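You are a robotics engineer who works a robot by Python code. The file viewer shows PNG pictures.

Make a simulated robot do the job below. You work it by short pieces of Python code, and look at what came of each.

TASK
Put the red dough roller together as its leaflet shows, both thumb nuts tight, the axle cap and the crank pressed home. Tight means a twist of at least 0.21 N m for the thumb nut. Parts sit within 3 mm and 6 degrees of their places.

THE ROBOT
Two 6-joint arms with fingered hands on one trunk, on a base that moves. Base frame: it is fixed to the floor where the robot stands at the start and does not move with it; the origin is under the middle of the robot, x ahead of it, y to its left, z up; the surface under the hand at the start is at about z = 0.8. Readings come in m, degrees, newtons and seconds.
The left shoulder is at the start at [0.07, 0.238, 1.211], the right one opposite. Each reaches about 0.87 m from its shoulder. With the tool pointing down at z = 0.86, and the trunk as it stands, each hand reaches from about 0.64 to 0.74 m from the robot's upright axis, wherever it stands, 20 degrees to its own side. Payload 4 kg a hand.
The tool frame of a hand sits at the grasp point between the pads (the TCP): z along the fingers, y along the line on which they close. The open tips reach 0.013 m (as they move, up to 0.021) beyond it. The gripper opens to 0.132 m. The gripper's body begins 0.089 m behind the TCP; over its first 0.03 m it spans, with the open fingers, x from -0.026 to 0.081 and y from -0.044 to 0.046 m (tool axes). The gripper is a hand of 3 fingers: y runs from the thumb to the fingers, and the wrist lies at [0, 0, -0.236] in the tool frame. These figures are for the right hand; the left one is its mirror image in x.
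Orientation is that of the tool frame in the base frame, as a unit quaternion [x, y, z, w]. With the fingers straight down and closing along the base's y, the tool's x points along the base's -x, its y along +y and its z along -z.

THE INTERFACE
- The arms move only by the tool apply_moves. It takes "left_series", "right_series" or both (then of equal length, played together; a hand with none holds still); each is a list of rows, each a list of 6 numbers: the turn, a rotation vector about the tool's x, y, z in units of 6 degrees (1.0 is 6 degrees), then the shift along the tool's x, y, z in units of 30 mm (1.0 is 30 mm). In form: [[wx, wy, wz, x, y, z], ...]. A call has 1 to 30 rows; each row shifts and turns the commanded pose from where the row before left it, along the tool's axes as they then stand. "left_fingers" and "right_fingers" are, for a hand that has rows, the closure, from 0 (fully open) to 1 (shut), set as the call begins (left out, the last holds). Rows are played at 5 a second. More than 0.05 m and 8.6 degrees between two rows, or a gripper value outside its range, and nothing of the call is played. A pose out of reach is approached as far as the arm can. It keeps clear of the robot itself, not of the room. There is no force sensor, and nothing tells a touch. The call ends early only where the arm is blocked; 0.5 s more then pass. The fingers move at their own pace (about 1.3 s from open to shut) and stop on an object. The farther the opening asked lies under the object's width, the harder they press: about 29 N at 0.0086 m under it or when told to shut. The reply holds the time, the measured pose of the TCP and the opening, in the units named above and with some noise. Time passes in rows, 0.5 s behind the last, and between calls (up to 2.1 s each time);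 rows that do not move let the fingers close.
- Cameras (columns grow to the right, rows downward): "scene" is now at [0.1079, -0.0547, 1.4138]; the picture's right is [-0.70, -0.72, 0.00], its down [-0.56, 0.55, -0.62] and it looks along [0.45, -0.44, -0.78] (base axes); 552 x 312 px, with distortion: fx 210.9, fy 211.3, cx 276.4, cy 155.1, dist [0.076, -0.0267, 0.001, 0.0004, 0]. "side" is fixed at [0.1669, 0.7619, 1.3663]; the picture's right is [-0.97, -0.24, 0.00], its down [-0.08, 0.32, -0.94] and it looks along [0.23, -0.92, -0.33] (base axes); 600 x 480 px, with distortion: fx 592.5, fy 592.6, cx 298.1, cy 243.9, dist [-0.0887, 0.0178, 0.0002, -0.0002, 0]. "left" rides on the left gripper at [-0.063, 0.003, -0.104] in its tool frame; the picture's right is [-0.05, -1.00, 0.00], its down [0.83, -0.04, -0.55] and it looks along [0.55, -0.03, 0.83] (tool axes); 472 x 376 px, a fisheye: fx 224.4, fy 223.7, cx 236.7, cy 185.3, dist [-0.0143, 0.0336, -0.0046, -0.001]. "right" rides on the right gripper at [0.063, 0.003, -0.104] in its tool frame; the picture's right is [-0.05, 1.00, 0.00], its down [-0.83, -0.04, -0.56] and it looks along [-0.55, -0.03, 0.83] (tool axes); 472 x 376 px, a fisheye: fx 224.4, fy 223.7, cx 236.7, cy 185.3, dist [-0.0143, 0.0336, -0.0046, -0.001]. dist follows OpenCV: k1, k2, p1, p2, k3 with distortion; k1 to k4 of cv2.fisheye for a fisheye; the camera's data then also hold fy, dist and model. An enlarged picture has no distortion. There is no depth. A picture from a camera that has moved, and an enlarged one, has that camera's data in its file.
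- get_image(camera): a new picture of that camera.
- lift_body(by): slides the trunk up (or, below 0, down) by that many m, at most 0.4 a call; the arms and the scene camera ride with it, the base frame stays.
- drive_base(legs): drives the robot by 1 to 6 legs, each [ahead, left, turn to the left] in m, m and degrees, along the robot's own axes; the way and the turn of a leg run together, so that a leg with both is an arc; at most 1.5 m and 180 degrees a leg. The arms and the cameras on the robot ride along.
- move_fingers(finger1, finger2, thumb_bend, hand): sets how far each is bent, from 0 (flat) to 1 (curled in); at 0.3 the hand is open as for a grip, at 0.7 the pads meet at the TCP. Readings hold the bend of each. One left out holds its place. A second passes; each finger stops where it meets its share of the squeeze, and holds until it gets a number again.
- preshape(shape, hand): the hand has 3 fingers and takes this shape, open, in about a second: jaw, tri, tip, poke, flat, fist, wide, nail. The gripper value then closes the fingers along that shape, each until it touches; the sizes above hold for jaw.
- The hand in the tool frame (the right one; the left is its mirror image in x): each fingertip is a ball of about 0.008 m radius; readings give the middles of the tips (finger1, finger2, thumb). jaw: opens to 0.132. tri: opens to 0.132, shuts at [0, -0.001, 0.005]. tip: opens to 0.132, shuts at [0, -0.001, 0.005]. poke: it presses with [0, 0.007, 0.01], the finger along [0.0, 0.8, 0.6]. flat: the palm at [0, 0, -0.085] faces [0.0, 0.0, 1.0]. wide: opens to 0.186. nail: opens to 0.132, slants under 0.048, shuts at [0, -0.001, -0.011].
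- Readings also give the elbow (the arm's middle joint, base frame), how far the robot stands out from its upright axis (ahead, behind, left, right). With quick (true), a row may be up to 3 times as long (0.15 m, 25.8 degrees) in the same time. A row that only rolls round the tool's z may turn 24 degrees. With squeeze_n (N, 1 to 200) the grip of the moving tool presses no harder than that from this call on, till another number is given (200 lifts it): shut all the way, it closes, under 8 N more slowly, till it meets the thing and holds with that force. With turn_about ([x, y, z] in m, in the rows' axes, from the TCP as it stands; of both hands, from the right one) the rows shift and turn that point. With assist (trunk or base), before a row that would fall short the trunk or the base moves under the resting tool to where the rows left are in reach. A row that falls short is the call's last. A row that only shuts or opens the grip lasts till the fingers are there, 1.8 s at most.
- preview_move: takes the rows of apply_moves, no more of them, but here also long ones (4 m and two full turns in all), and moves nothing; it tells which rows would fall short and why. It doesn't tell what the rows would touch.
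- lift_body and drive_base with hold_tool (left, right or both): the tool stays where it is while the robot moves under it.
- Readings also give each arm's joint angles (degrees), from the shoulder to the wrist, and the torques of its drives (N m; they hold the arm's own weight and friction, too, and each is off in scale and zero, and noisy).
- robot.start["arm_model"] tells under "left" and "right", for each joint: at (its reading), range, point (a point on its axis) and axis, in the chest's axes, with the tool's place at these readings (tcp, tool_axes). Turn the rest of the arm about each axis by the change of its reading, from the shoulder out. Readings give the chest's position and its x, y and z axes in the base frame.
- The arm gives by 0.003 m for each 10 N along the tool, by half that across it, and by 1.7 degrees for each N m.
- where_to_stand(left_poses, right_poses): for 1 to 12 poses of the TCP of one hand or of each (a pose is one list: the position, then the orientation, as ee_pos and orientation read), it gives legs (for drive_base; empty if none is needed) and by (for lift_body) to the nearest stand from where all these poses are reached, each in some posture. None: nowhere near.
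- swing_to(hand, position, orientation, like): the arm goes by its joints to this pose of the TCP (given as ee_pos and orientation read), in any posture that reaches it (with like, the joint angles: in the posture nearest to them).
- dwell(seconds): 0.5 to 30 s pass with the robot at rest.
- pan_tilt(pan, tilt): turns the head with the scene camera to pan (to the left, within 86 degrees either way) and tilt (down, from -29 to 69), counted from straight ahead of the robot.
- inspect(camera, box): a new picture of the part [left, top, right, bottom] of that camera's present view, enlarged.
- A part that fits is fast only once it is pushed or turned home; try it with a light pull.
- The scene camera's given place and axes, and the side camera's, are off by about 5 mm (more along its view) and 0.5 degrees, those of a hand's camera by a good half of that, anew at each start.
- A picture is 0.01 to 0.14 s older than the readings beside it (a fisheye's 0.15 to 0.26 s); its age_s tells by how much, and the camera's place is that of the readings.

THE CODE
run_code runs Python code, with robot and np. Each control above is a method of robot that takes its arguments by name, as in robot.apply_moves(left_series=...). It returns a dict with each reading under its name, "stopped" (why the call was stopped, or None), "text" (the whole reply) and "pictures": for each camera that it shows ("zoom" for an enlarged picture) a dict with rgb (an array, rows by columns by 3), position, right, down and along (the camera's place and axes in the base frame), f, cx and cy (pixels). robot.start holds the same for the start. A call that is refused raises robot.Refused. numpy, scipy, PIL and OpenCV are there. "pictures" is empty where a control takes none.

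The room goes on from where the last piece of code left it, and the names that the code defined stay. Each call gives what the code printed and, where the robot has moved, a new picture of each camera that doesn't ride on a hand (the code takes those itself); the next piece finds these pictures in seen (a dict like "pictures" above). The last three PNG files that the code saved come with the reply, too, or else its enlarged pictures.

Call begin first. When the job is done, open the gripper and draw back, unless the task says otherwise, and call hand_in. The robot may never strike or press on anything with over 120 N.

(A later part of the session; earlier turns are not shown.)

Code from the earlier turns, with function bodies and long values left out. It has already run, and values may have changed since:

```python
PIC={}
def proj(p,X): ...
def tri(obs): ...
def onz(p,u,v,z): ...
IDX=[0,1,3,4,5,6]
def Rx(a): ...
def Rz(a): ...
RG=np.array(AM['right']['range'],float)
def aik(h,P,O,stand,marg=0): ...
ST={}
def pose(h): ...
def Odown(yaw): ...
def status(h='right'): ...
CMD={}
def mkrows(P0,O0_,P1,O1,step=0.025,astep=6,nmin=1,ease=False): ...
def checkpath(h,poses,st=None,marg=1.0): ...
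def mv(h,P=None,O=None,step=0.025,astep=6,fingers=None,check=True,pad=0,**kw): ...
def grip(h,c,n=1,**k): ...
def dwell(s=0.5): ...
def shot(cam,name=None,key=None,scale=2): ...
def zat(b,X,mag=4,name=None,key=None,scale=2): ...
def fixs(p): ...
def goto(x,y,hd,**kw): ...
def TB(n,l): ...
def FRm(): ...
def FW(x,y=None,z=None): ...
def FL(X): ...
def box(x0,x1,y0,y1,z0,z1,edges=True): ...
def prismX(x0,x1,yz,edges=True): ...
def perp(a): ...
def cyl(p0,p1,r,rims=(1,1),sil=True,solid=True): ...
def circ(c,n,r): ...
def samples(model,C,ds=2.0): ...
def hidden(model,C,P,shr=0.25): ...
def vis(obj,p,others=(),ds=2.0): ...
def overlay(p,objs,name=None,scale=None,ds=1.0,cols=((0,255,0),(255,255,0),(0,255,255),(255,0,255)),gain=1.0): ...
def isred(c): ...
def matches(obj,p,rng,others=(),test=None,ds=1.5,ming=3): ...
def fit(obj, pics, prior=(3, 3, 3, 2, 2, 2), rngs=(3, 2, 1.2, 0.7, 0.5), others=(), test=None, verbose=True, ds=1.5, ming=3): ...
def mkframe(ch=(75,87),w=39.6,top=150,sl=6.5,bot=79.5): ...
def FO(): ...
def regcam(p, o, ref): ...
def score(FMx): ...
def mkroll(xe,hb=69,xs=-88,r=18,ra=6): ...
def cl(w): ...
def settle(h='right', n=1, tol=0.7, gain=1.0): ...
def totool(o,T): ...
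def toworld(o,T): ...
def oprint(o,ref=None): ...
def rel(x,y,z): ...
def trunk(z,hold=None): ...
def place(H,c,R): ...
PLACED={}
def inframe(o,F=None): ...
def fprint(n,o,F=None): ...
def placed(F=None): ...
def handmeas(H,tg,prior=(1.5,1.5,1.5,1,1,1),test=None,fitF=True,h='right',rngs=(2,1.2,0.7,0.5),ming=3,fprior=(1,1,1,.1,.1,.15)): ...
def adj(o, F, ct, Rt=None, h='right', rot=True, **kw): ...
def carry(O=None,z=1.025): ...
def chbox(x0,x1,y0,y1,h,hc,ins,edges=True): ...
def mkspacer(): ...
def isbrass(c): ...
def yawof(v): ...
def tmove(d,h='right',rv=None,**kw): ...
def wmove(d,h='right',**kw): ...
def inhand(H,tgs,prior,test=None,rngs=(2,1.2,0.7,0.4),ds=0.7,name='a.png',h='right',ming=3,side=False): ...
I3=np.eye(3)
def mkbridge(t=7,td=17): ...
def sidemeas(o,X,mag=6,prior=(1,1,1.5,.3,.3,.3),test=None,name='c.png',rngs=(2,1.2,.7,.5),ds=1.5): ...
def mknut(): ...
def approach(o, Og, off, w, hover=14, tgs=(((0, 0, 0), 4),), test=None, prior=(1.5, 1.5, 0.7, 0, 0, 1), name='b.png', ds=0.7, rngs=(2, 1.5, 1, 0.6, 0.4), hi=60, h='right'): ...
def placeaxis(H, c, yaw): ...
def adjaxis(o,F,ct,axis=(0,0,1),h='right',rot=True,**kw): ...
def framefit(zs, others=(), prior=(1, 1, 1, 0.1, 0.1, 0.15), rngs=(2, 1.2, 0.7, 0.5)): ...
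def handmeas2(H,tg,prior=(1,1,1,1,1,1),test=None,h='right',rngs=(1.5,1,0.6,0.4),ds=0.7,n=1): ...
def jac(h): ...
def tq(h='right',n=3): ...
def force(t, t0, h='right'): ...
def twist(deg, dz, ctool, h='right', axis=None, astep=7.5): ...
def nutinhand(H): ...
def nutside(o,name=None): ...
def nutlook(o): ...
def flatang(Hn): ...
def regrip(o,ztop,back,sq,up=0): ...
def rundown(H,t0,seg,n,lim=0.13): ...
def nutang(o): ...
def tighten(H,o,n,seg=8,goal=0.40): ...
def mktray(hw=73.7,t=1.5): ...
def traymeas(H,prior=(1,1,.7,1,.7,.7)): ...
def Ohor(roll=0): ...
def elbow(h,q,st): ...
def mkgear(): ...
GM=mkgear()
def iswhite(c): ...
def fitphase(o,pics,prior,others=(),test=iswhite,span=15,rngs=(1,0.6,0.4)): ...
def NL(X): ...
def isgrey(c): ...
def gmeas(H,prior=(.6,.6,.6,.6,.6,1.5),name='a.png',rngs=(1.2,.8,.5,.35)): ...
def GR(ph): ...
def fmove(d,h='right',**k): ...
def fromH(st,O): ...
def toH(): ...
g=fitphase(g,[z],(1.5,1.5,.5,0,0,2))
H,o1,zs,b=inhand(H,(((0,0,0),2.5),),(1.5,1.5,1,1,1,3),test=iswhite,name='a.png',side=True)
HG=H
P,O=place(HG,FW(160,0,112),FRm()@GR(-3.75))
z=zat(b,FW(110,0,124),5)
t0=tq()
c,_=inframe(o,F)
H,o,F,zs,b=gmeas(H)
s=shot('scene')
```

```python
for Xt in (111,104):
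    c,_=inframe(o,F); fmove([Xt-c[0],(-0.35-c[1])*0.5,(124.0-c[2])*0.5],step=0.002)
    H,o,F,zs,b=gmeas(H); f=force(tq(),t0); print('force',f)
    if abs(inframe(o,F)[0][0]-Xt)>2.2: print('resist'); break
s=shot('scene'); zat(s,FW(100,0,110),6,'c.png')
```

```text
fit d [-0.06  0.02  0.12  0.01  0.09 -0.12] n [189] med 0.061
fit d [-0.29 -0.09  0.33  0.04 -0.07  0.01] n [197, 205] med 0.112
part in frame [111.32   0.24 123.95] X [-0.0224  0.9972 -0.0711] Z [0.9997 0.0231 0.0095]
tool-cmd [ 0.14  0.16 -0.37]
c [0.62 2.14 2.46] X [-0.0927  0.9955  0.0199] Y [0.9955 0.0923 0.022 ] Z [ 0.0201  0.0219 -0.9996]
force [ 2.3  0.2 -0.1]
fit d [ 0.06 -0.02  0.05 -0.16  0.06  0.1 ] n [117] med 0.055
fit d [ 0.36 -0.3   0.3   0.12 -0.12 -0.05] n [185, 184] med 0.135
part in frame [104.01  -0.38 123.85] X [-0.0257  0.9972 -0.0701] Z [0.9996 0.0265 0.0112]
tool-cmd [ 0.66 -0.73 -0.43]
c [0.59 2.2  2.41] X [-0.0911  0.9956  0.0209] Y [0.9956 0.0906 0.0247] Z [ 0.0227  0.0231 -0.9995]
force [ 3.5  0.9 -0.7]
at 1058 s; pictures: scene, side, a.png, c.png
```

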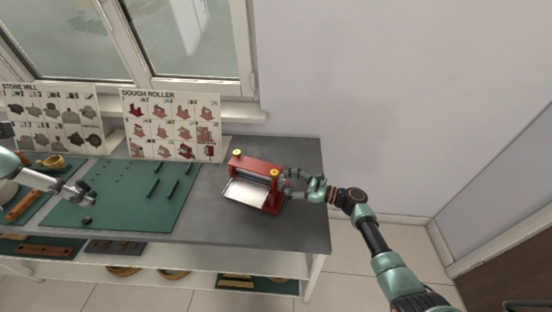

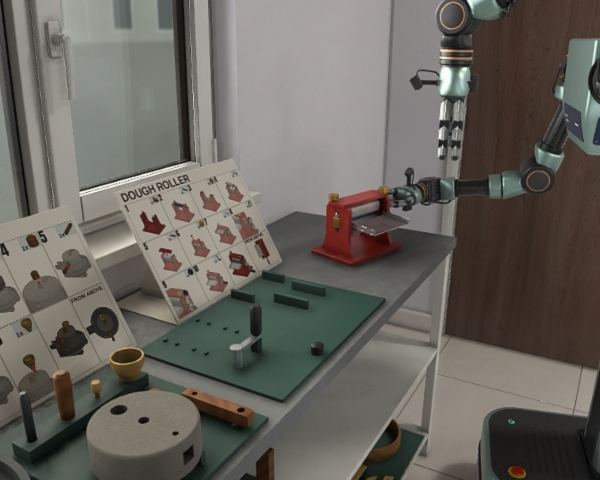

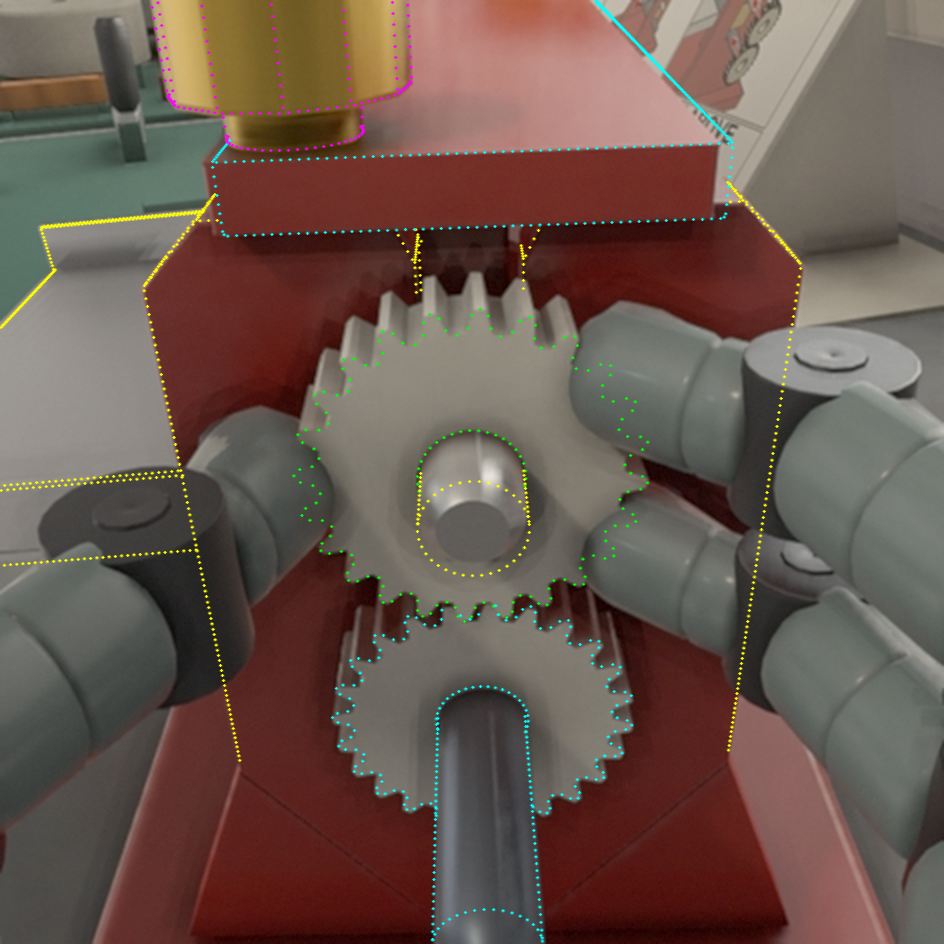

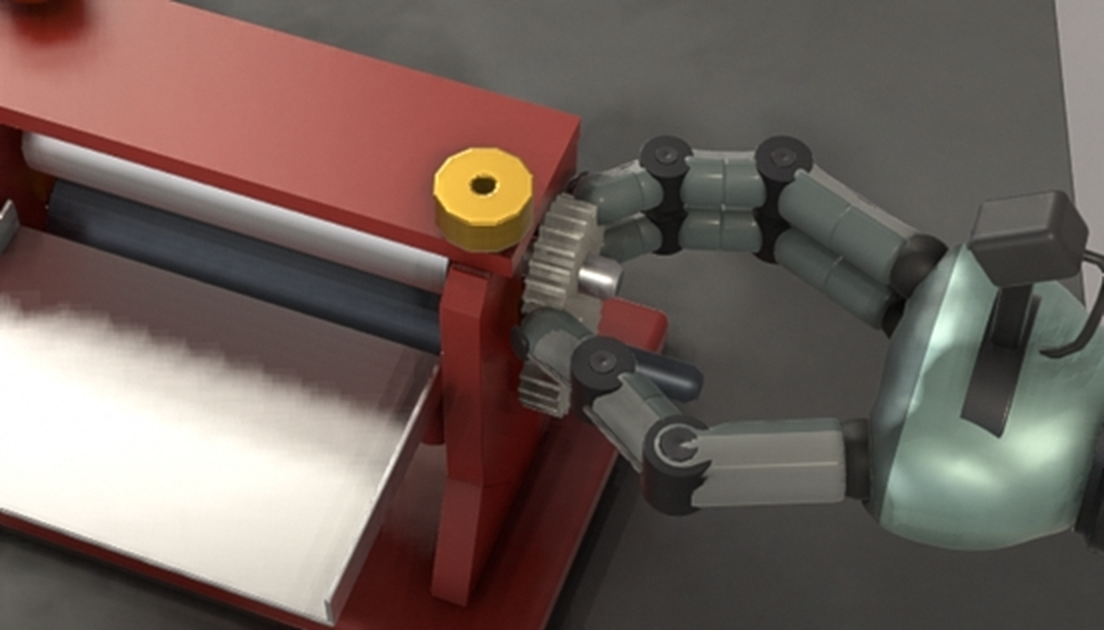

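```python
t0=tq(); fmove([-1.5,0,0],step=0.001)
H,o,F,zs,b=gmeas(H,name=None); print('force',force(tq(),t0))
fmove([0.4,0,0])
grip('right',cl(0.050),2)
fmove([25,0,0],step=0.006); fmove([25,0,-8],step=0.012); dwell(0.5)
b=shot('right'); zs=[zat(b,FW(103,0,105),2.8),zat(b,FW(90,0,115),1.8)]
F=framefit(zs,[o]); 
PLACED['gearU']=(GM,np.array([102.9,-0.3,123.8]),GR(-3.9))
pl=dict(zip(PLACED,placed(F)))
for k in('gearL','gearU'):
    g=fit(pl[k],zs[:1],(.5,.5,1,.5,.5,2),rngs=(1,.7,.4),others=[F]+[v for n,v in pl.items() if n!=k],test=isgrey,ds=.7); fprint(k,g,F); pl[k]=g
overlay(zs[0],[F]+list(pl.values()),'a.png',ds=1.5,gain=1.4)
s=shot('scene'); zat(s,FW(100,0,110),6,'c.png','scG')
```

```text
fit d [-0.08  0.23  0.25 -0.51 -0.21  0.03] n [109] med 0.042
fit d [ 0.45 -0.13  0.5   0.04 -0.   -0.04] n [171, 178] med 0.091
part in frame [102.78  -0.2  123.8 ] X [-0.0195  0.9974 -0.0694] Z [0.9995 0.0211 0.0222]
tool-cmd [ 1.01 -0.15 -0.73]
c [0.84 2.14 2.16] X [-0.0904  0.9958  0.0173] Y [0.9954 0.0898 0.0335] Z [ 0.0318  0.0202 -0.9993]
force [ 0.8 -0.4 -1.2]
fit d [ 0.56 -0.65  0.54 -0.02 -0.04 -0.08] n [212, 218] med 0.1
fit d [ 0.12  0.06  0.55 -0.08  0.15 -0.23] n [192] med 0.042
gearL in frame [103.45   0.22  84.85] X [-0.0025  0.9978 -0.0668] Z [1.     0.0026 0.0011]
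fit d [-0.17  0.25  0.61 -1.3  -0.04  2.05] n [273] med 0.059
gearU in frame [103.51  -0.45 124.06] X [ 0.0003  0.9995 -0.0323] Z [0.9997 0.0004 0.0227]
at 1067 s; pictures: scene, side, a.png, c.png
```

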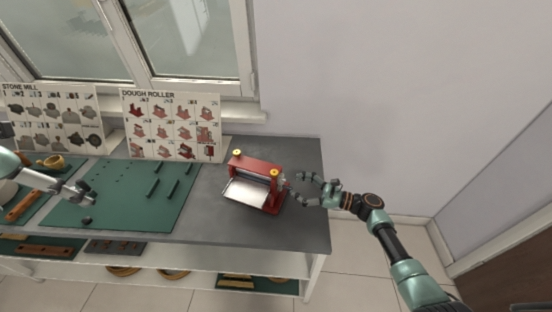

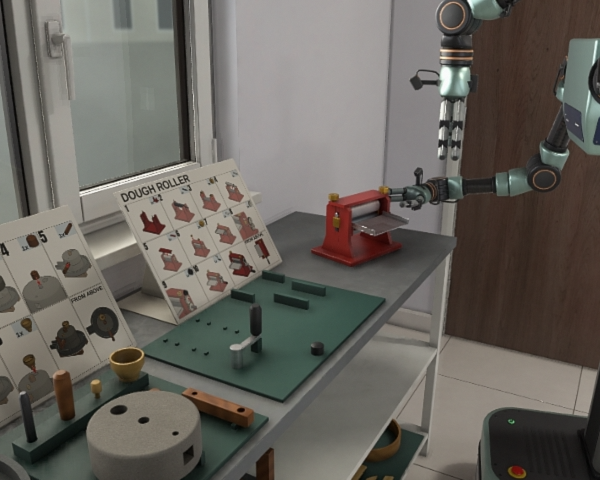

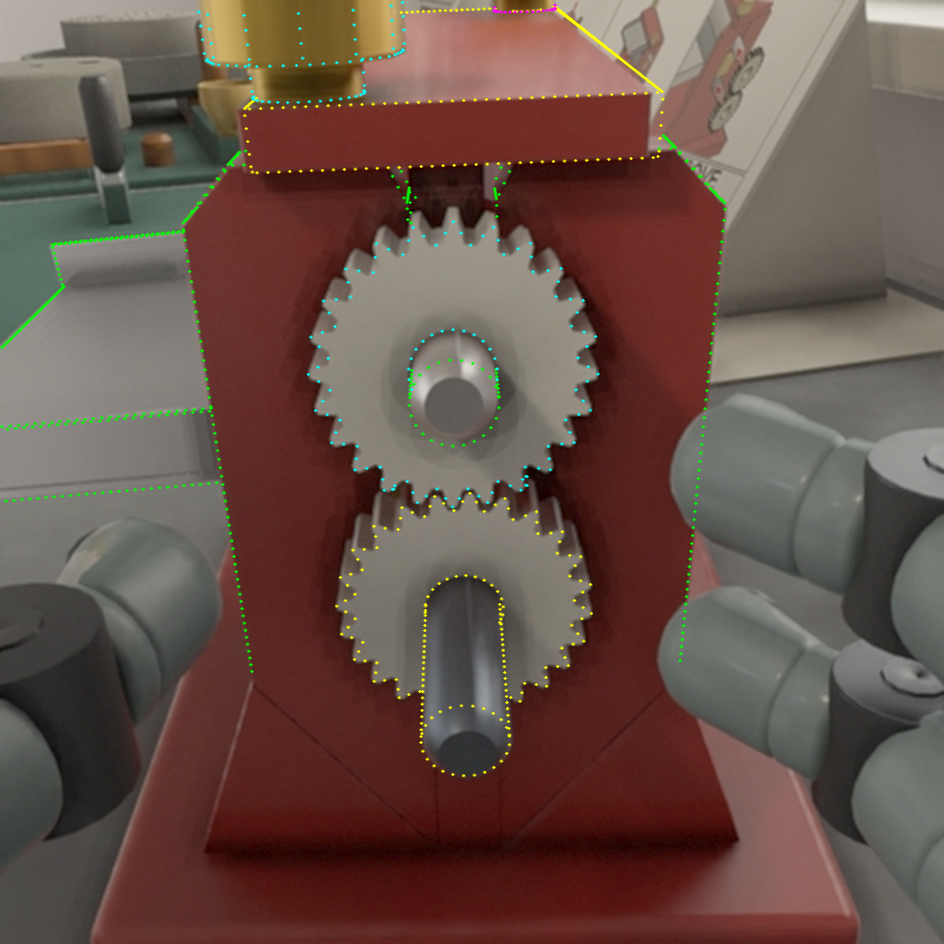

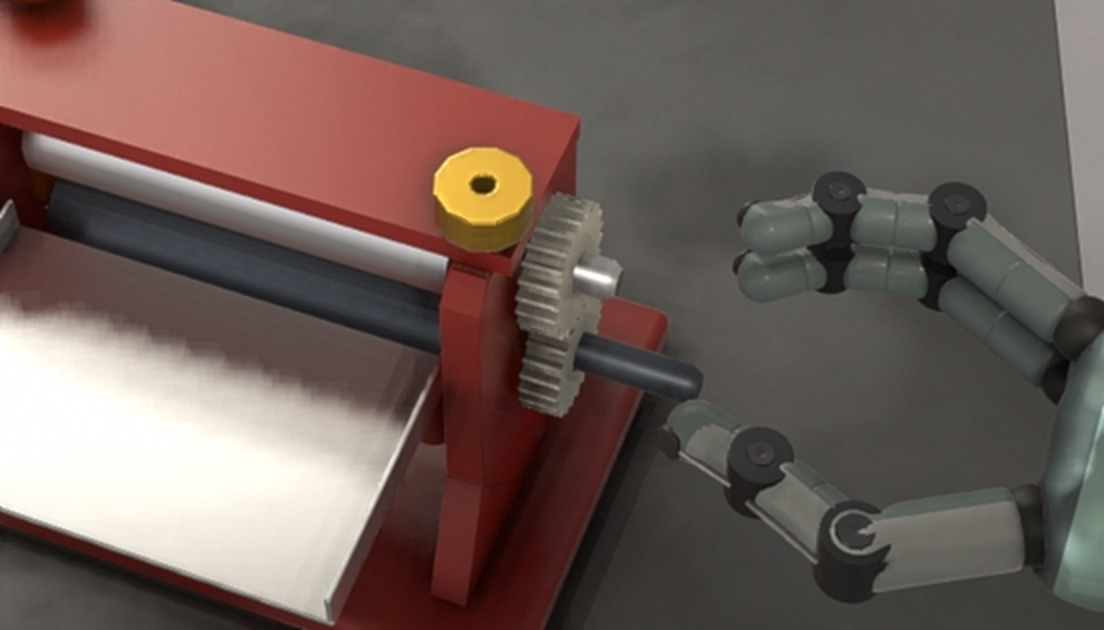

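```python
PLACED['gearL']=(GM,np.array([103.2,0.15,84.8]),GR(-3.7)); PLACED['gearU']=(GM,np.array([103.3,-0.4,123.9]),GR(-1.9))
def marg(q): return float(np.minimum(q-RG[:,0],RG[:,1]-q)[IDX].min())
def bestq(h,P,O,st,branch=None):
    so=[q for q in aik(h,P,O,st) if branch is None or branch(q)]
    return max(so,key=marg) if so else None
def Oleft(lean,side,flip):
    # tool z: leaning 'lean' deg from down toward +X, then 'side' deg toward +Y ; tool x along +-Y (as near as can be)
    z=np.array([np.sin(np.radians(lean)),0,-np.cos(np.radians(lean))]); x=np.array([0,flip,0.]); O=np.stack([x,np.cross(z,x),z],1)
    return FRm()@Rx(np.radians(side))@O
res=[]
for n in(-0.05,-0.02,0.01,0.04):
  for l in np.arange(-0.85,-0.45,0.05):
    for hd in(-30,-22,-14.8,-7,0):
      if n+0.27*abs(np.sin(np.radians(hd+14.8)))>0.065: continue
      for tz in(1.15,1.2,1.25,1.3,1.35):
        st=(*TB(n,l),hd,tz)
        qs=[bestq('right',FW(x,0,z),Ohor(),st,lambda q:q[4]>0 and q[1]<90) for x,z in((110,124),(130,85),(200,85),(200,140))]
        if any(q is None for q in qs): continue
        mr=min(map(marg,qs))
        if mr<8: continue
        for lean in(25,40,55,70,85):
          for side in(0,):
            for flip in(1,-1):
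              q=bestq('left',FW(-92,0,132),Oleft(lean,side,flip),st)
              if q is not None: res.append((min(mr,marg(q)),mr,marg(q),n,round(l,2),hd,tz,lean,side,flip,q.round(0),qs[0].round(0)))
res.sort(key=lambda r:-r[0]); print(len(res))
for r in res[:25]: print(np.round(r[:10],2),r[10],r[11])
```

```text
1100
[ 17.59  29.01  17.59  -0.05  -0.7  -14.8    1.3   25.     0.     1.  ] [  61.   -1.    0.   30.   24.  -97. -104.] [ 23.   6.   0.  55.  98. -77. -12.]
[ 17.59  29.01  17.59  -0.05  -0.7  -14.8    1.3   25.     0.    -1.  ] [ 61.  -1.   0.  30.  24. -97.  76.] [ 23.   6.   0.  55.  98. -77. -12.]
[17.5  32.2  17.5  -0.02 -0.75 -7.    1.3  25.    0.    1.  ] [  63.   -5.    0.   26.   21.  -97. -109.] [  9.   9.   0.  74. 102. -68.  -8.]
[17.5  32.2  17.5  -0.02 -0.75 -7.    1.3  25.    0.   -1.  ] [ 63.  -5.   0.  26.  21. -97.  71.] [  9.   9.   0.  74. 102. -68.  -8.]
[17.49 18.98 17.49  0.01 -0.85 -7.    1.35 25.    0.    1.  ] [  57.    4.    0.   29.   24.  -98. -118.] [  8.  -4.   0.  66.  94. -65. -18.]
[17.49 18.98 17.49  0.01 -0.85 -7.    1.35 25.    0.   -1.  ] [ 57.   4.   0.  29.  24. -98.  62.] [  8.  -4.   0.  66.  94. -65. -18.]
[17.41 25.65 17.41 -0.02 -0.8  -7.    1.3  25.    0.    1.  ] [  66.   -1.    0.   19.   23.  -96. -114.] [ 10.   3.   0.  74.  96. -66.  -7.]
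[17.41 25.65 17.41 -0.02 -0.8  -7.    1.3  25.    0.   -1.  ] [ 66.  -1.   0.  19.  23. -96.  66.] [ 10.   3.   0.  74.  96. -66.  -7.]
[ 17.39  18.11  17.39  -0.05  -0.8  -14.8    1.3   25.     0.     1.  ] [  64.    8.    0.   23.   26.  -98. -113.] [ 23.  -5.   0.  55.  90. -71. -13.]
[ 17.39  18.11  17.39  -0.05  -0.8  -14.8    1.3   25.     0.    -1.  ] [ 64.   8.   0.  23.  26. -98.  67.] [ 23.  -5.   0.  55.  90. -71. -13.]
[ 16.98  18.83  16.98   0.04  -0.55 -14.8    1.3   70.     0.     1.  ] [  46.   -5.    0.   32.   64.  -98. -105.] [  8.  26.   0.  67. 118. -83. -13.]
[ 16.98  18.83  16.98   0.04  -0.55 -14.8    1.3   70.     0.    -1.  ] [ 46.  -5.   0.  32.  64. -98.  75.] [  8.  26.   0.  67. 118. -83. -13.]
[ 16.92  27.34  16.92  -0.02  -0.7  -14.8    1.35  25.     0.     1.  ] [  50.   -2.    0.   42.   23.  -98. -104.] [ 21.   6.   0.  49. 100. -78. -21.]
[ 16.92  27.34  16.92  -0.02  -0.7  -14.8    1.35  25.     0.    -1.  ] [ 50.  -2.   0.  42.  23. -98.  76.] [ 21.   6.   0.  49. 100. -78. -21.]
[ 16.91  24.63  16.91  -0.05  -0.65 -14.8    1.3   25.     0.     1.  ] [  63.   -6.    0.   26.   22.  -94. -101.] [ 24.  11.   0.  51. 103. -81. -14.]
[ 16.91  24.63  16.91  -0.05  -0.65 -14.8    1.3   25.     0.    -1.  ] [ 63.  -6.   0.  26.  22. -94.  79.] [ 24.  11.   0.  51. 103. -81. -14.]
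[ 16.84  19.64  16.84   0.04  -0.6  -14.8    1.35  55.     0.     1.  ] [  42.   -3.    0.   41.   51.  -98. -104.] [ 10.  18.   0.  59. 111. -83. -20.]
[ 16.84  19.64  16.84   0.04  -0.6  -14.8    1.35  55.     0.    -1.  ] [ 42.  -3.   0.  41.  51. -98.  76.] [ 10.  18.   0.  59. 111. -83. -20.]
[ 16.76  20.73  16.76  -0.02  -0.6  -14.8    1.3   40.     0.     1.  ] [  56.   -6.    0.   32.   36.  -96. -100.] [ 19.  17.   0.  57. 108. -83. -13.]
[ 16.76  20.73  16.76  -0.02  -0.6  -14.8    1.3   40.     0.    -1.  ] [ 56.  -6.   0.  32.  36. -96.  80.] [ 19.  17.   0.  57. 108. -83. -13.]
[ 16.51  22.05  16.51   0.01  -0.55 -14.8    1.25  70.     0.     1.  ] [  55.   -4.    0.   25.   65.  -98. -103.] [ 12.  27.   0.  71. 117. -82.  -5.]
[ 16.51  22.05  16.51   0.01  -0.55 -14.8    1.25  70.     0.    -1.  ] [ 55.  -4.   0.  25.  65. -98.  77.] [ 12.  27.   0.  71. 117. -82.  -5.]
[ 16.3   23.57  16.3   -0.05  -0.75 -14.8    1.3   25.     0.     1.  ] [  61.    3.    0.   29.   25.  -99. -108.] [ 23.   1.   0.  56.  94. -74. -12.]
[ 16.3   23.57  16.3   -0.05  -0.75 -14.8    1.3   25.     0.    -1.  ] [ 61.   3.   0.  29.  25. -99.  72.] [ 23.   1.   0.  56.  94. -74. -12.]
[ 16.01  19.27  16.01  -0.05  -0.6  -22.     1.25  55.     0.     1.  ] [  62.    6.    0.   23.   56.  -99. -103.] [ 32.   9.   0.  49.  98. -86.  -8.]
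at 1067 s; pictures: none, as the robot has not moved
```

```python
fmove([20,0,15],step=0.015)
SK=(*TB(0.0,0.165),-14.8)
fromH(SK,Odown(-31.6))
CP=np.array([0.374,-0.197,0.824])
mv('right',CP+[0,0,0.06],Odown(-31.6),step=0.02,fingers=0); dwell(0.5)
b=shot('right',key='cap4b'); z=zat(b,CP,5,'a.png','cap4')
s=shot('side'); zat(s,CP,10,'c.png','caps')
mv('right',CP+[0,0,0.03],Odown(60),step=0.02,astep=8); dwell(0.5)
b=shot('right',key='cap5b'); z=zat(b,CP,5,'b.png','cap5')
```

```text
stand (0.0427, 0.1404, -15.7, 1.4842)
at 1090 s; pictures: scene, side, a.png, c.png, b.png
```

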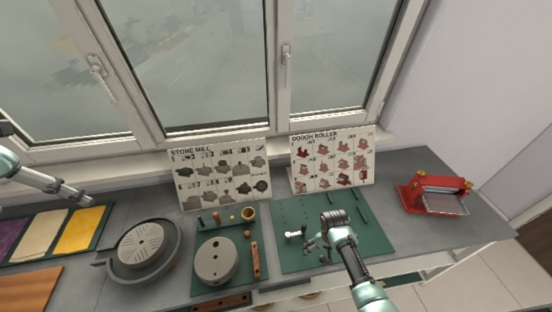

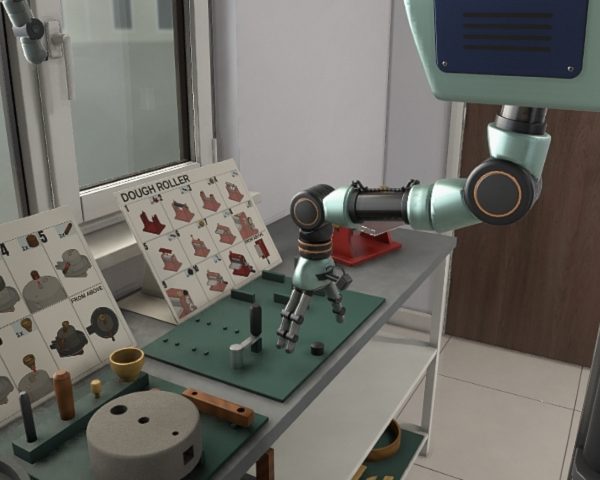

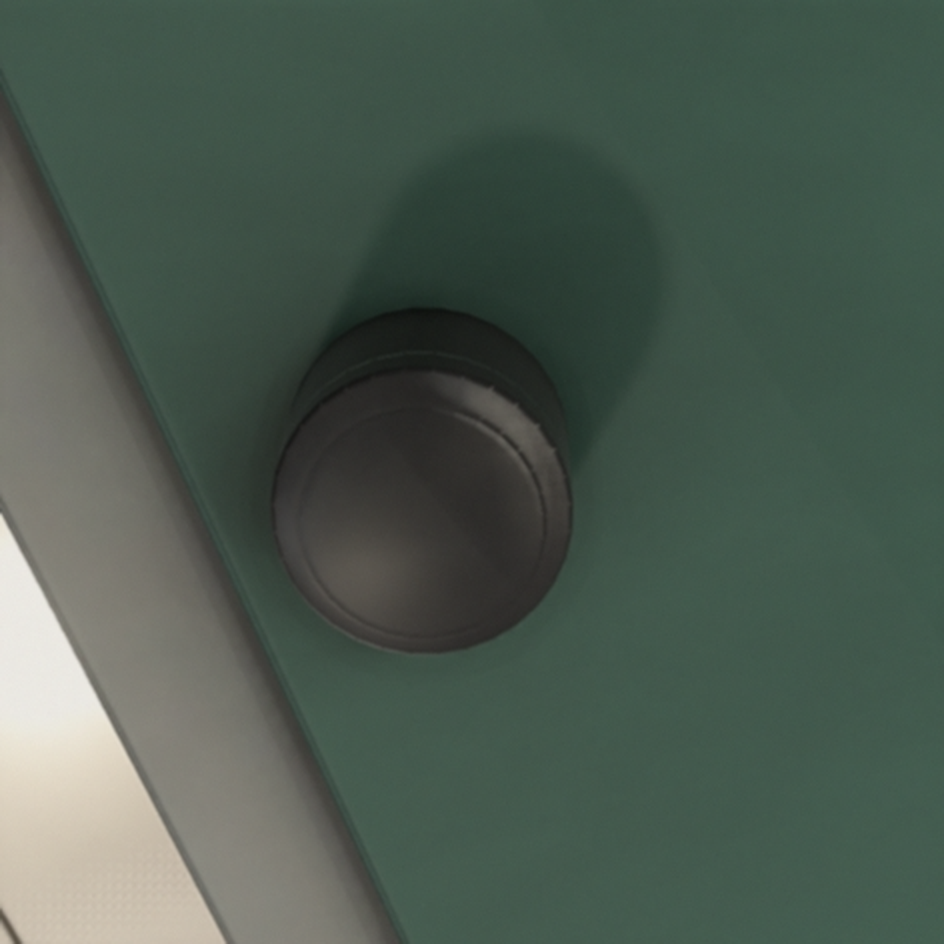

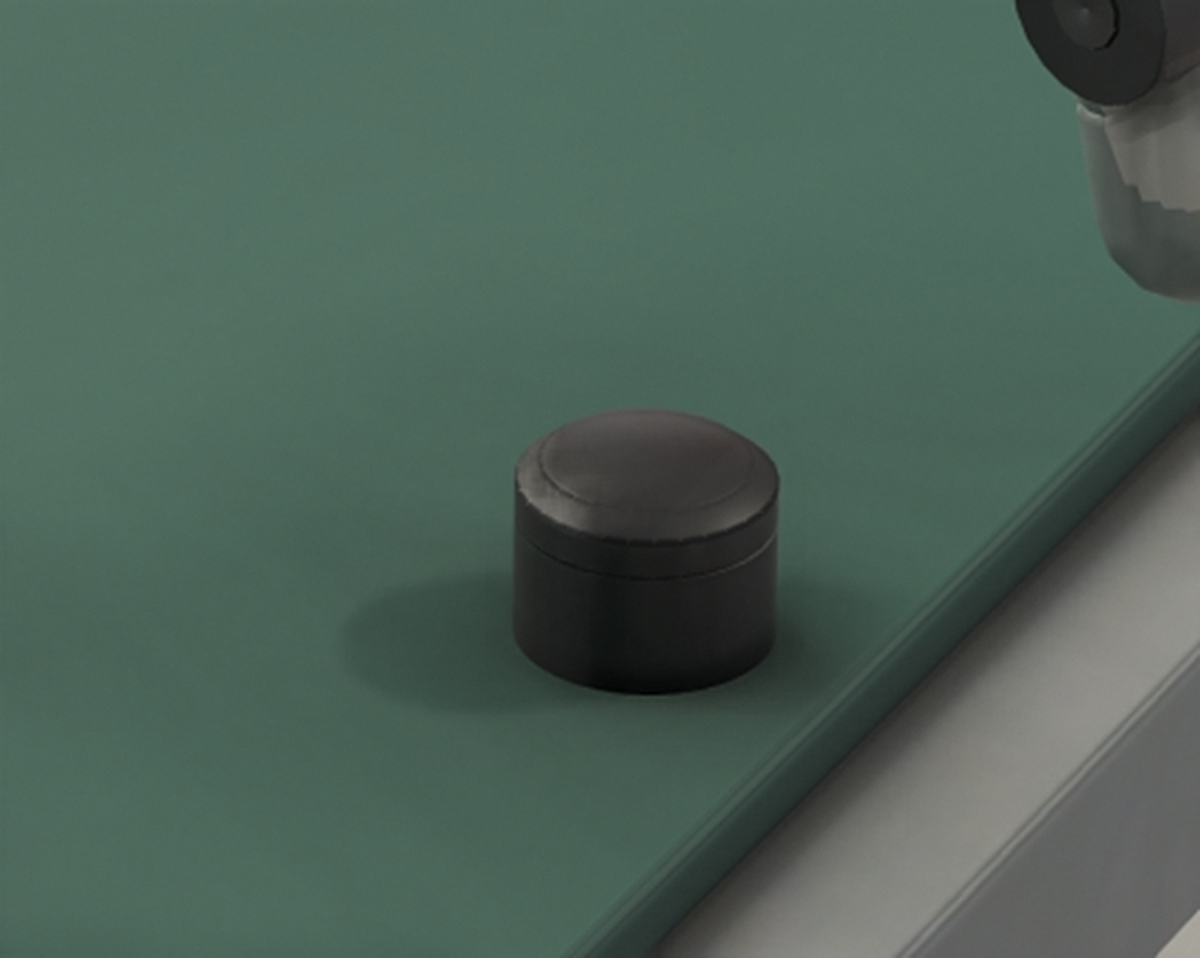

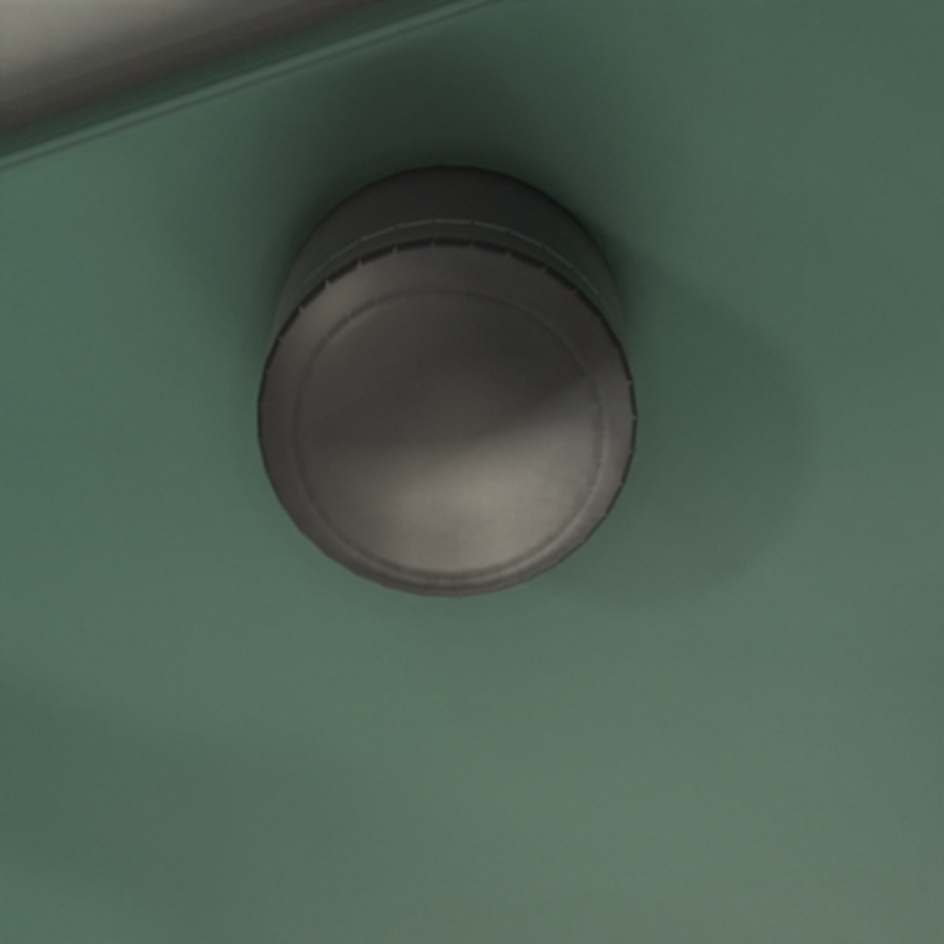

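```python
X,e=tri([(PIC['cap4'],423,511),(PIC['cap5'],447,418),(PIC['caps'],647,480)]); print(X,e)
p=PIC['caps']
a=onz(p,514,480,X[2]); b_=onz(p,780,482,X[2]); print('dia',np.linalg.norm(a-b_))
for k,(u0,u1,v) in dict(cap4=(272,573,511),cap5=(258,637,415)).items(): print(k,np.linalg.norm(onz(PIC[k],u0,v,X[2])-onz(PIC[k],u1,v,X[2])))
print('inner',np.linalg.norm(onz(PIC['cap5'],294,430,X[2]+.002)-onz(PIC['cap5'],603,430,X[2]+.002)))
d=p['position']-X; d[2]=0; d/=np.linalg.norm(d)
for z in (0,12,13,14,15,16,17,18): print(z,proj(p,np.r_[X[:2],0.808+z*1e-3]+d*0.0125))
```

```text
[ 0.3689 -0.196   0.8237] [0.6, 0.3, 0.6]
dia 0.025003763373106103
cap4 0.02475225313604879
cap5 0.02485880719389467
inner 0.020042977640071694
0 [[637.7223 698.3805]]
12 [[639.65   584.7778]]
13 [[639.8113 575.2736]]
14 [[639.9727 565.7636]]
15 [[640.1342 556.2479]]
16 [[640.2957 546.7264]]
17 [[640.4574 537.1991]]
18 [[640.6192 527.6661]]
at 1090 s; pictures: none, as the robot has not moved
```

```python
CM=[cyl((0,0,-16),(0,0,0),12.45),circ((0,0,1.8),(0,0,1),10.0)]
o=(CM,np.array([X[0],X[1],0.8242]),I3)
o=fit(o,[PIC['cap4'],PIC['cap5'],PIC['caps']],prior=(1,1,1,0,0,0),rngs=(1,.7,.4),ds=.7,ming=1.5); print(o[1])
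overlay(PIC['caps'],[o],'c.png',gain=1.5)
o=(CM,o[1],Rz(np.radians(60)))
H=approach(o,Odown(60),(0,2.0,0.3),0.042,tgs=(((0,0,0),4),),hover=18,hi=30,prior=(1.5,1.5,.7,0,0,0))
r=grip('right',1.0,3,squeeze_n=15); dwell(0.5); print(ST['right_gripper_width'],ST['right_fingertips'])
wmove([0,0,30],step=0.008)
H,o1,zs,b=inhand(H,(((0,0,0),3.5),),(1.5,1.5,1,1.5,1.5,0),name='a.png',side=True,ming=1.5)
overlay(zs[-1],[o1],'c.png',gain=1.4); HC=H
print(ST['right_gripper_width'],ST['right_fingertips'])
```

```text
fit d [ 0.13 -0.09  0.09  0.   -0.    0.  ] n [280, 299, 249] med 0.148
[ 0.3691 -0.1961  0.8243]
fit d [ 0.75 -0.28 -0.28  0.   -0.   -0.  ] n [267] med 0.092
c [ 1.74  2.81 18.41] X [-0.0038  1.     -0.0057] Y [ 1.      0.0038 -0.0003] Z [-0.0003 -0.0057 -1.    ]
0.0161 [[0.0121, 0.017, 0.0051], [-0.0119, 0.0162, 0.0054], [-0.0001, -0.0157, 0.0034]]
fit d [ 0.6   0.6   1.84 -0.01  1.15 -0.  ] n [279, 243] med 0.11
c [ 0.59  2.59 -1.54] X [-0.0038  0.9999  0.0143] Y [ 1.      0.0038 -0.0001] Z [-0.0002  0.0143 -0.9999]
0.0161 [[0.0121, 0.017, 0.0051], [-0.0119, 0.0162, 0.0054], [-0.0001, -0.0157, 0.0034]]
at 1099 s; pictures: scene, side, b.png, a.png, c.png
```

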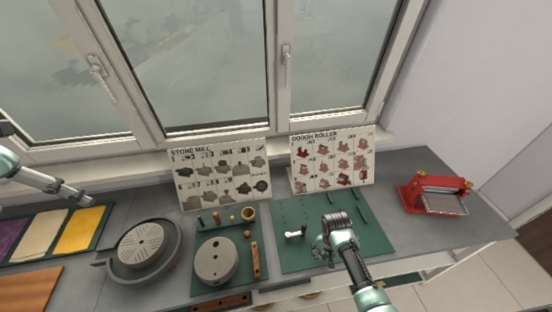

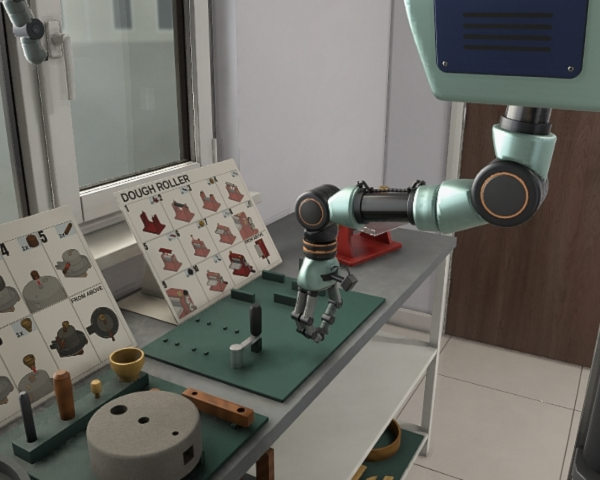

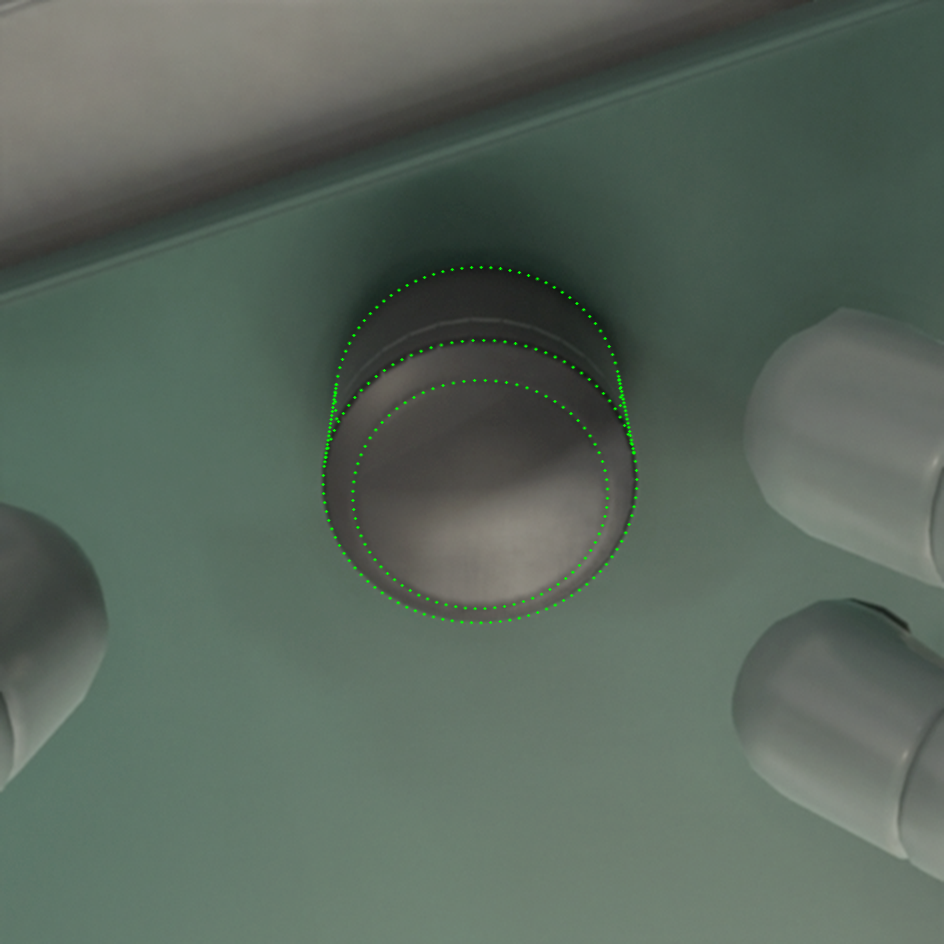

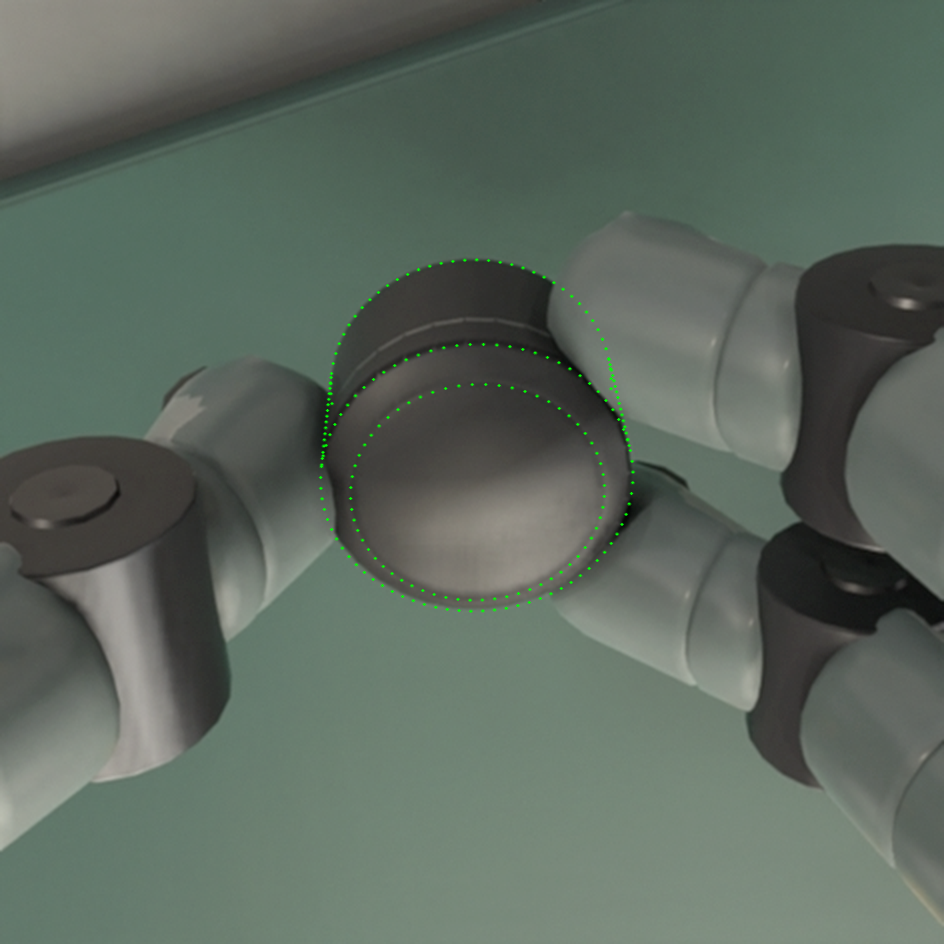

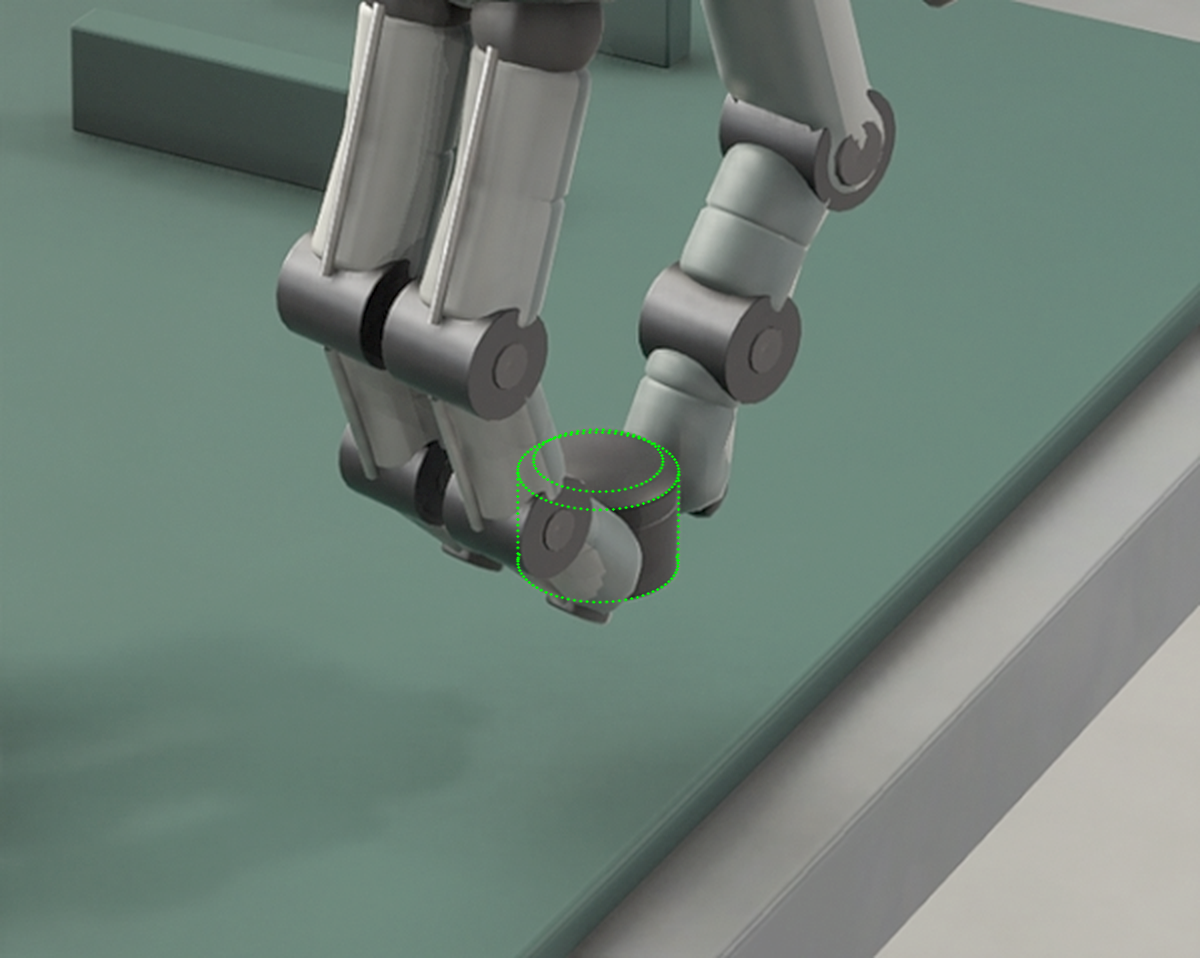

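```python
for n,l in((0.04,-0.55),(0.03,-0.58),(0.04,-0.6)):
  for tz in(1.25,1.3):
    st=(*TB(n,l),-14.8,tz); print(n,l,tz)
    for x,z in((105,124),(130,85),(215,85),(215,150)):
        q=bestq('right',FW(x,0,z),Ohor(),st,lambda q:q[4]>0 and q[1]<90); print('  R',x,z,None if q is None else (q.round(0),round(marg(q))))
    for x,z in((-95,110),(-130,110),(-150,200)):
        q=bestq('left',FW(x,0,z),Oleft(70,0,1),st); print('  L',x,z,None if q is None else (q.round(0),round(marg(q))))
st=(*TB(0.04,-0.57),-14.8,1.485)
print([q.round(0) for q in aik('right',FW(220,0,235),Ohor(),st)])
for x,y,z in((-150,0,300),(-200,-60,350),(-200,-100,380)): print([q.round(0) for q in aik('left',FW(x,y,z),Oleft(70,0,1),st)])
print(FL(pose('left')[0]),pose('left'))
```

```text
0.04 -0.55 1.25
  R 105 124 (array([  5.,  29.,   0.,  79., 120., -79.,  -5.]), 36)
  R 130 85 (array([  7.,  29.,   0.,  69., 121., -84., -12.]), 31)
  R 215 85 (array([  7.,  37.,   0.,  59., 128., -92., -17.]), 23)
  R 215 150 (array([  2.,  45.,   0.,  74., 136., -84., -10.]), 28)
  L -95 110 (array([  44.,   -5.,    0.,   42., -115.,  101.,   81.]), 14)
  L -130 110 (array([  47.,   -1.,    0.,   36.,   67., -103., -102.]), 12)
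  L -150 200 (array([  47.,    1.,    0.,   52., -107.,  110.,   94.]), 5)
0.04 -0.55 1.3
  R 105 124 (array([  8.,  25.,   0.,  68., 117., -83., -13.]), 32)
  R 130 85 (array([ 11.,  25.,   0.,  54., 117., -89., -21.]), 26)
  R 215 85 (array([ 14.,  32.,   0.,  42., 121., -98., -26.]), 17)
  R 215 150 (array([  5.,  39.,   0.,  63., 130., -90., -15.]), 25)
  L -95 110 (array([  54.,   -4.,    0.,   15.,   64.,  -94., -115.]), 13)
  L -130 110 None
  L -150 200 (array([  47.,    1.,    0.,   43.,   70., -107.,  -95.]), 8)
0.03 -0.58 1.25
  R 105 124 (array([  7.,  25.,   0.,  80., 115., -77.,  -3.]), 38)
  R 130 85 (array([  8.,  25.,   0.,  70., 117., -82., -10.]), 33)
  R 215 85 (array([  7.,  34.,   0.,  63., 126., -88., -15.]), 27)
  R 215 150 (array([  2.,  41.,   0.,  77., 133., -82.,  -7.]), 31)
  L -95 110 (array([  47.,   -1.,    0.,   36.,   67., -102., -102.]), 13)
  L -130 110 (array([  52.,    2.,    0.,   27.,   67., -103., -107.]), 12)
  L -150 200 (array([  51.,    4.,    0.,   47.,   74., -111.,  -90.]), 4)
0.03 -0.58 1.3
  R 105 124 (array([  9.,  22.,   0.,  69., 114., -81., -11.]), 34)
  R 130 85 (array([ 12.,  22.,   0.,  57., 114., -86., -19.]), 29)
  R 215 85 (array([ 13.,  30.,   0.,  48., 120., -94., -24.]), 21)
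  R 215 150 (array([  5.,  36.,   0.,  67., 128., -87., -13.]), 28)
  L -95 110 None
  L -130 110 None
  L -150 200 (array([  51.,    4.,    0.,   36.,   70., -108., -100.]), 7)
0.04 -0.6 1.25
  R 105 124 (array([  4.,  23.,   0.,  84., 113., -76.,  -1.]), 39)
  R 130 85 (array([  5.,  24.,   0.,  75., 116., -79.,  -9.]), 36)
  R 215 85 (array([  3.,  34.,   0.,  69., 126., -85., -14.]), 30)
  R 215 150 (array([ -1.,  41.,   0.,  83., 133., -78.,  -7.]), 31)
  L -95 110 (array([  44.,    0.,    0.,   43., -111.,  105.,   81.]), 10)
  L -130 110 (array([  48.,    4.,    0.,   35., -111.,  106.,   76.]), 9)
  L -150 200 (array([  48.,    6.,    0.,   51.,   76., -112.,  -88.]), 3)
0.04 -0.6 1.3
  R 105 124 (array([  6.,  20.,   0.,  73., 112., -79., -10.]), 36)
  R 130 85 (array([  8.,  21.,   0.,  62., 114., -84., -18.]), 31)
  R 215 85 (array([  8.,  29.,   0.,  55., 121., -91., -22.]), 24)
  R 215 150 (array([  2.,  35.,   0.,  73., 128., -83., -12.]), 32)
  L -95 110 (array([  51.,    0.,    0.,   20.,   65.,  -99., -114.]), 16)
  L -130 110 None
  L -150 200 (array([  48.,    6.,    0.,   42., -108.,  110.,   82.]), 5)
[array([  20.,   28.,    0.,   29.,  115., -101.,  -35.]), array([ 20.,  28.,   0.,  29., -65., 101., 145.])]
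[]
[array([  37.,   10.,    0.,   54.,   77., -112.,  -97.]), array([  37.,   10.,    0.,   54., -103.,  112.,   83.])]
[array([  29.,   13.,    0.,   72.,   85., -113.,  -86.]), array([ 29.,  13.,   0.,  72., -95., 113.,  94.])]
[-1071.7139  -481.5139   559.3   ] (array([0.537 , 0.3794, 1.3593]), array([[-0.963 ,  0.2694, -0.002 ],
       [ 0.2694,  0.963 ,  0.0003],
       [ 0.002 , -0.0003, -1.    ]]))
at 1099 s; pictures: none, as the robot has not moved
```

```python
def Oleft2(lean,yaw,flip=-1):
    return FRm()@Rz(np.radians(yaw))@FRm().T@Oleft(lean,0,flip)
OL=Oleft2(70,20)
SP=(*TB(0.03,-0.58),-14.8)
for tz,pts in((1.26,((-105,3,106),(-130,0,106),(-150,-20,200),(-180,-60,250))),(1.36,((-180,-60,250),(-180,-60,350))),(1.485,((-180,-60,350),(-200,-100,400)))):
    for p_ in pts: print(tz,p_,[q.round(0) for q in aik('left',FW(*p_),OL,(*SP,tz)) if q[4]>0])
for tz,p_ in((1.485,(220,0,235)),(1.485,(200,0,260)),(1.36,(220,0,235)),(1.36,(215,0,150)),(1.26,(215,0,150)),(1.26,(215,0,85))):
    print(tz,p_,[q.round(0) for q in aik('right',FW(*p_),Ohor(),(*SP,tz)) if q[4]>0])
```

```text
1.26 (-105, 3, 106) [array([ 28.,   0.,   0.,  66.,  70., -89.,  95.])]
1.26 (-130, 0, 106) [array([ 29.,   3.,   0.,  64.,  73., -90.,  94.])]
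1.26 (-150, -20, 200) [array([ 29.,   8.,   0.,  81.,  78., -95., 110.])]
1.26 (-180, -60, 250) [array([ 27.,  16.,   0.,  92.,  87., -96., 119.])]
1.36 (-180, -60, 250) [array([ 22.,  14.,   0.,  82.,  83., -94., 104.])]
1.36 (-180, -60, 350) [array([ 27.,  16.,   0.,  92.,  87., -96., 119.])]
1.485 (-180, -60, 350) [array([ 21.,  13.,   0.,  78.,  82., -93.,  99.])]
1.485 (-200, -100, 400) [array([ 17.,  21.,   0.,  91.,  91., -93., 108.])]
1.485 (220, 0, 235) [array([  22.,   27.,    0.,   28.,  114., -100.,  -34.])]
1.485 (200, 0, 260) [array([ 14.,  28.,   0.,  46., 118., -94., -25.])]
1.36 (220, 0, 235) [array([  4.,  39.,   0.,  72., 131., -85., -10.])]
1.36 (215, 0, 150) [array([ 12.,  30.,   0.,  50., 121., -94., -23.])]
1.26 (215, 0, 150) [array([  3.,  40.,   0.,  76., 132., -83.,  -8.])]
1.26 (215, 0, 85) [array([  8.,  33.,   0.,  61., 125., -90., -17.])]
at 1099 s; pictures: none, as the robot has not moved
```

```python
carry(Odown(-31.6),z=1.022)
goto(*SP)
print(FL(CMD['right'][0]))
P0,O0_=CMD['right']; rows,poses=mkrows(P0,O0_,FW(200,0,265),Ohor(),0.02,7); print(checkpath('right',poses))
mv('right',FW(200,0,265),Ohor(),step=0.02,astep=7); status()
print(FL(pose('left')[0]),NL(pose('left')[0]),NL(FW(-200,-100,400)))
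```

```text
stand (-0.1191, -0.5717, -14.6, 1.4842)
[210.0769 -61.9816 221.1   ]
(True, array([ 11.9602,  28.2986,   0.    ,  49.5396, 119.3779, -92.3767, -23.6806]))
right P [ 0.2804 -0.9552  1.0661] x [0.0011 0.0038 1.    ] y [ 0.8486 -0.529   0.0011] z [ 0.529   0.8486 -0.0038] 
  q [10.0, 28.7, 0.0, 52.5, 120.2, -91.1, -23.0] w 0.0157 stand (-0.1191, -0.5717, -14.6, 1.4847)
[-381.9798 -253.4113  559.5   ] (0.441, -0.222) (0.535, -0.441)
at 1112 s; pictures: scene, side
```

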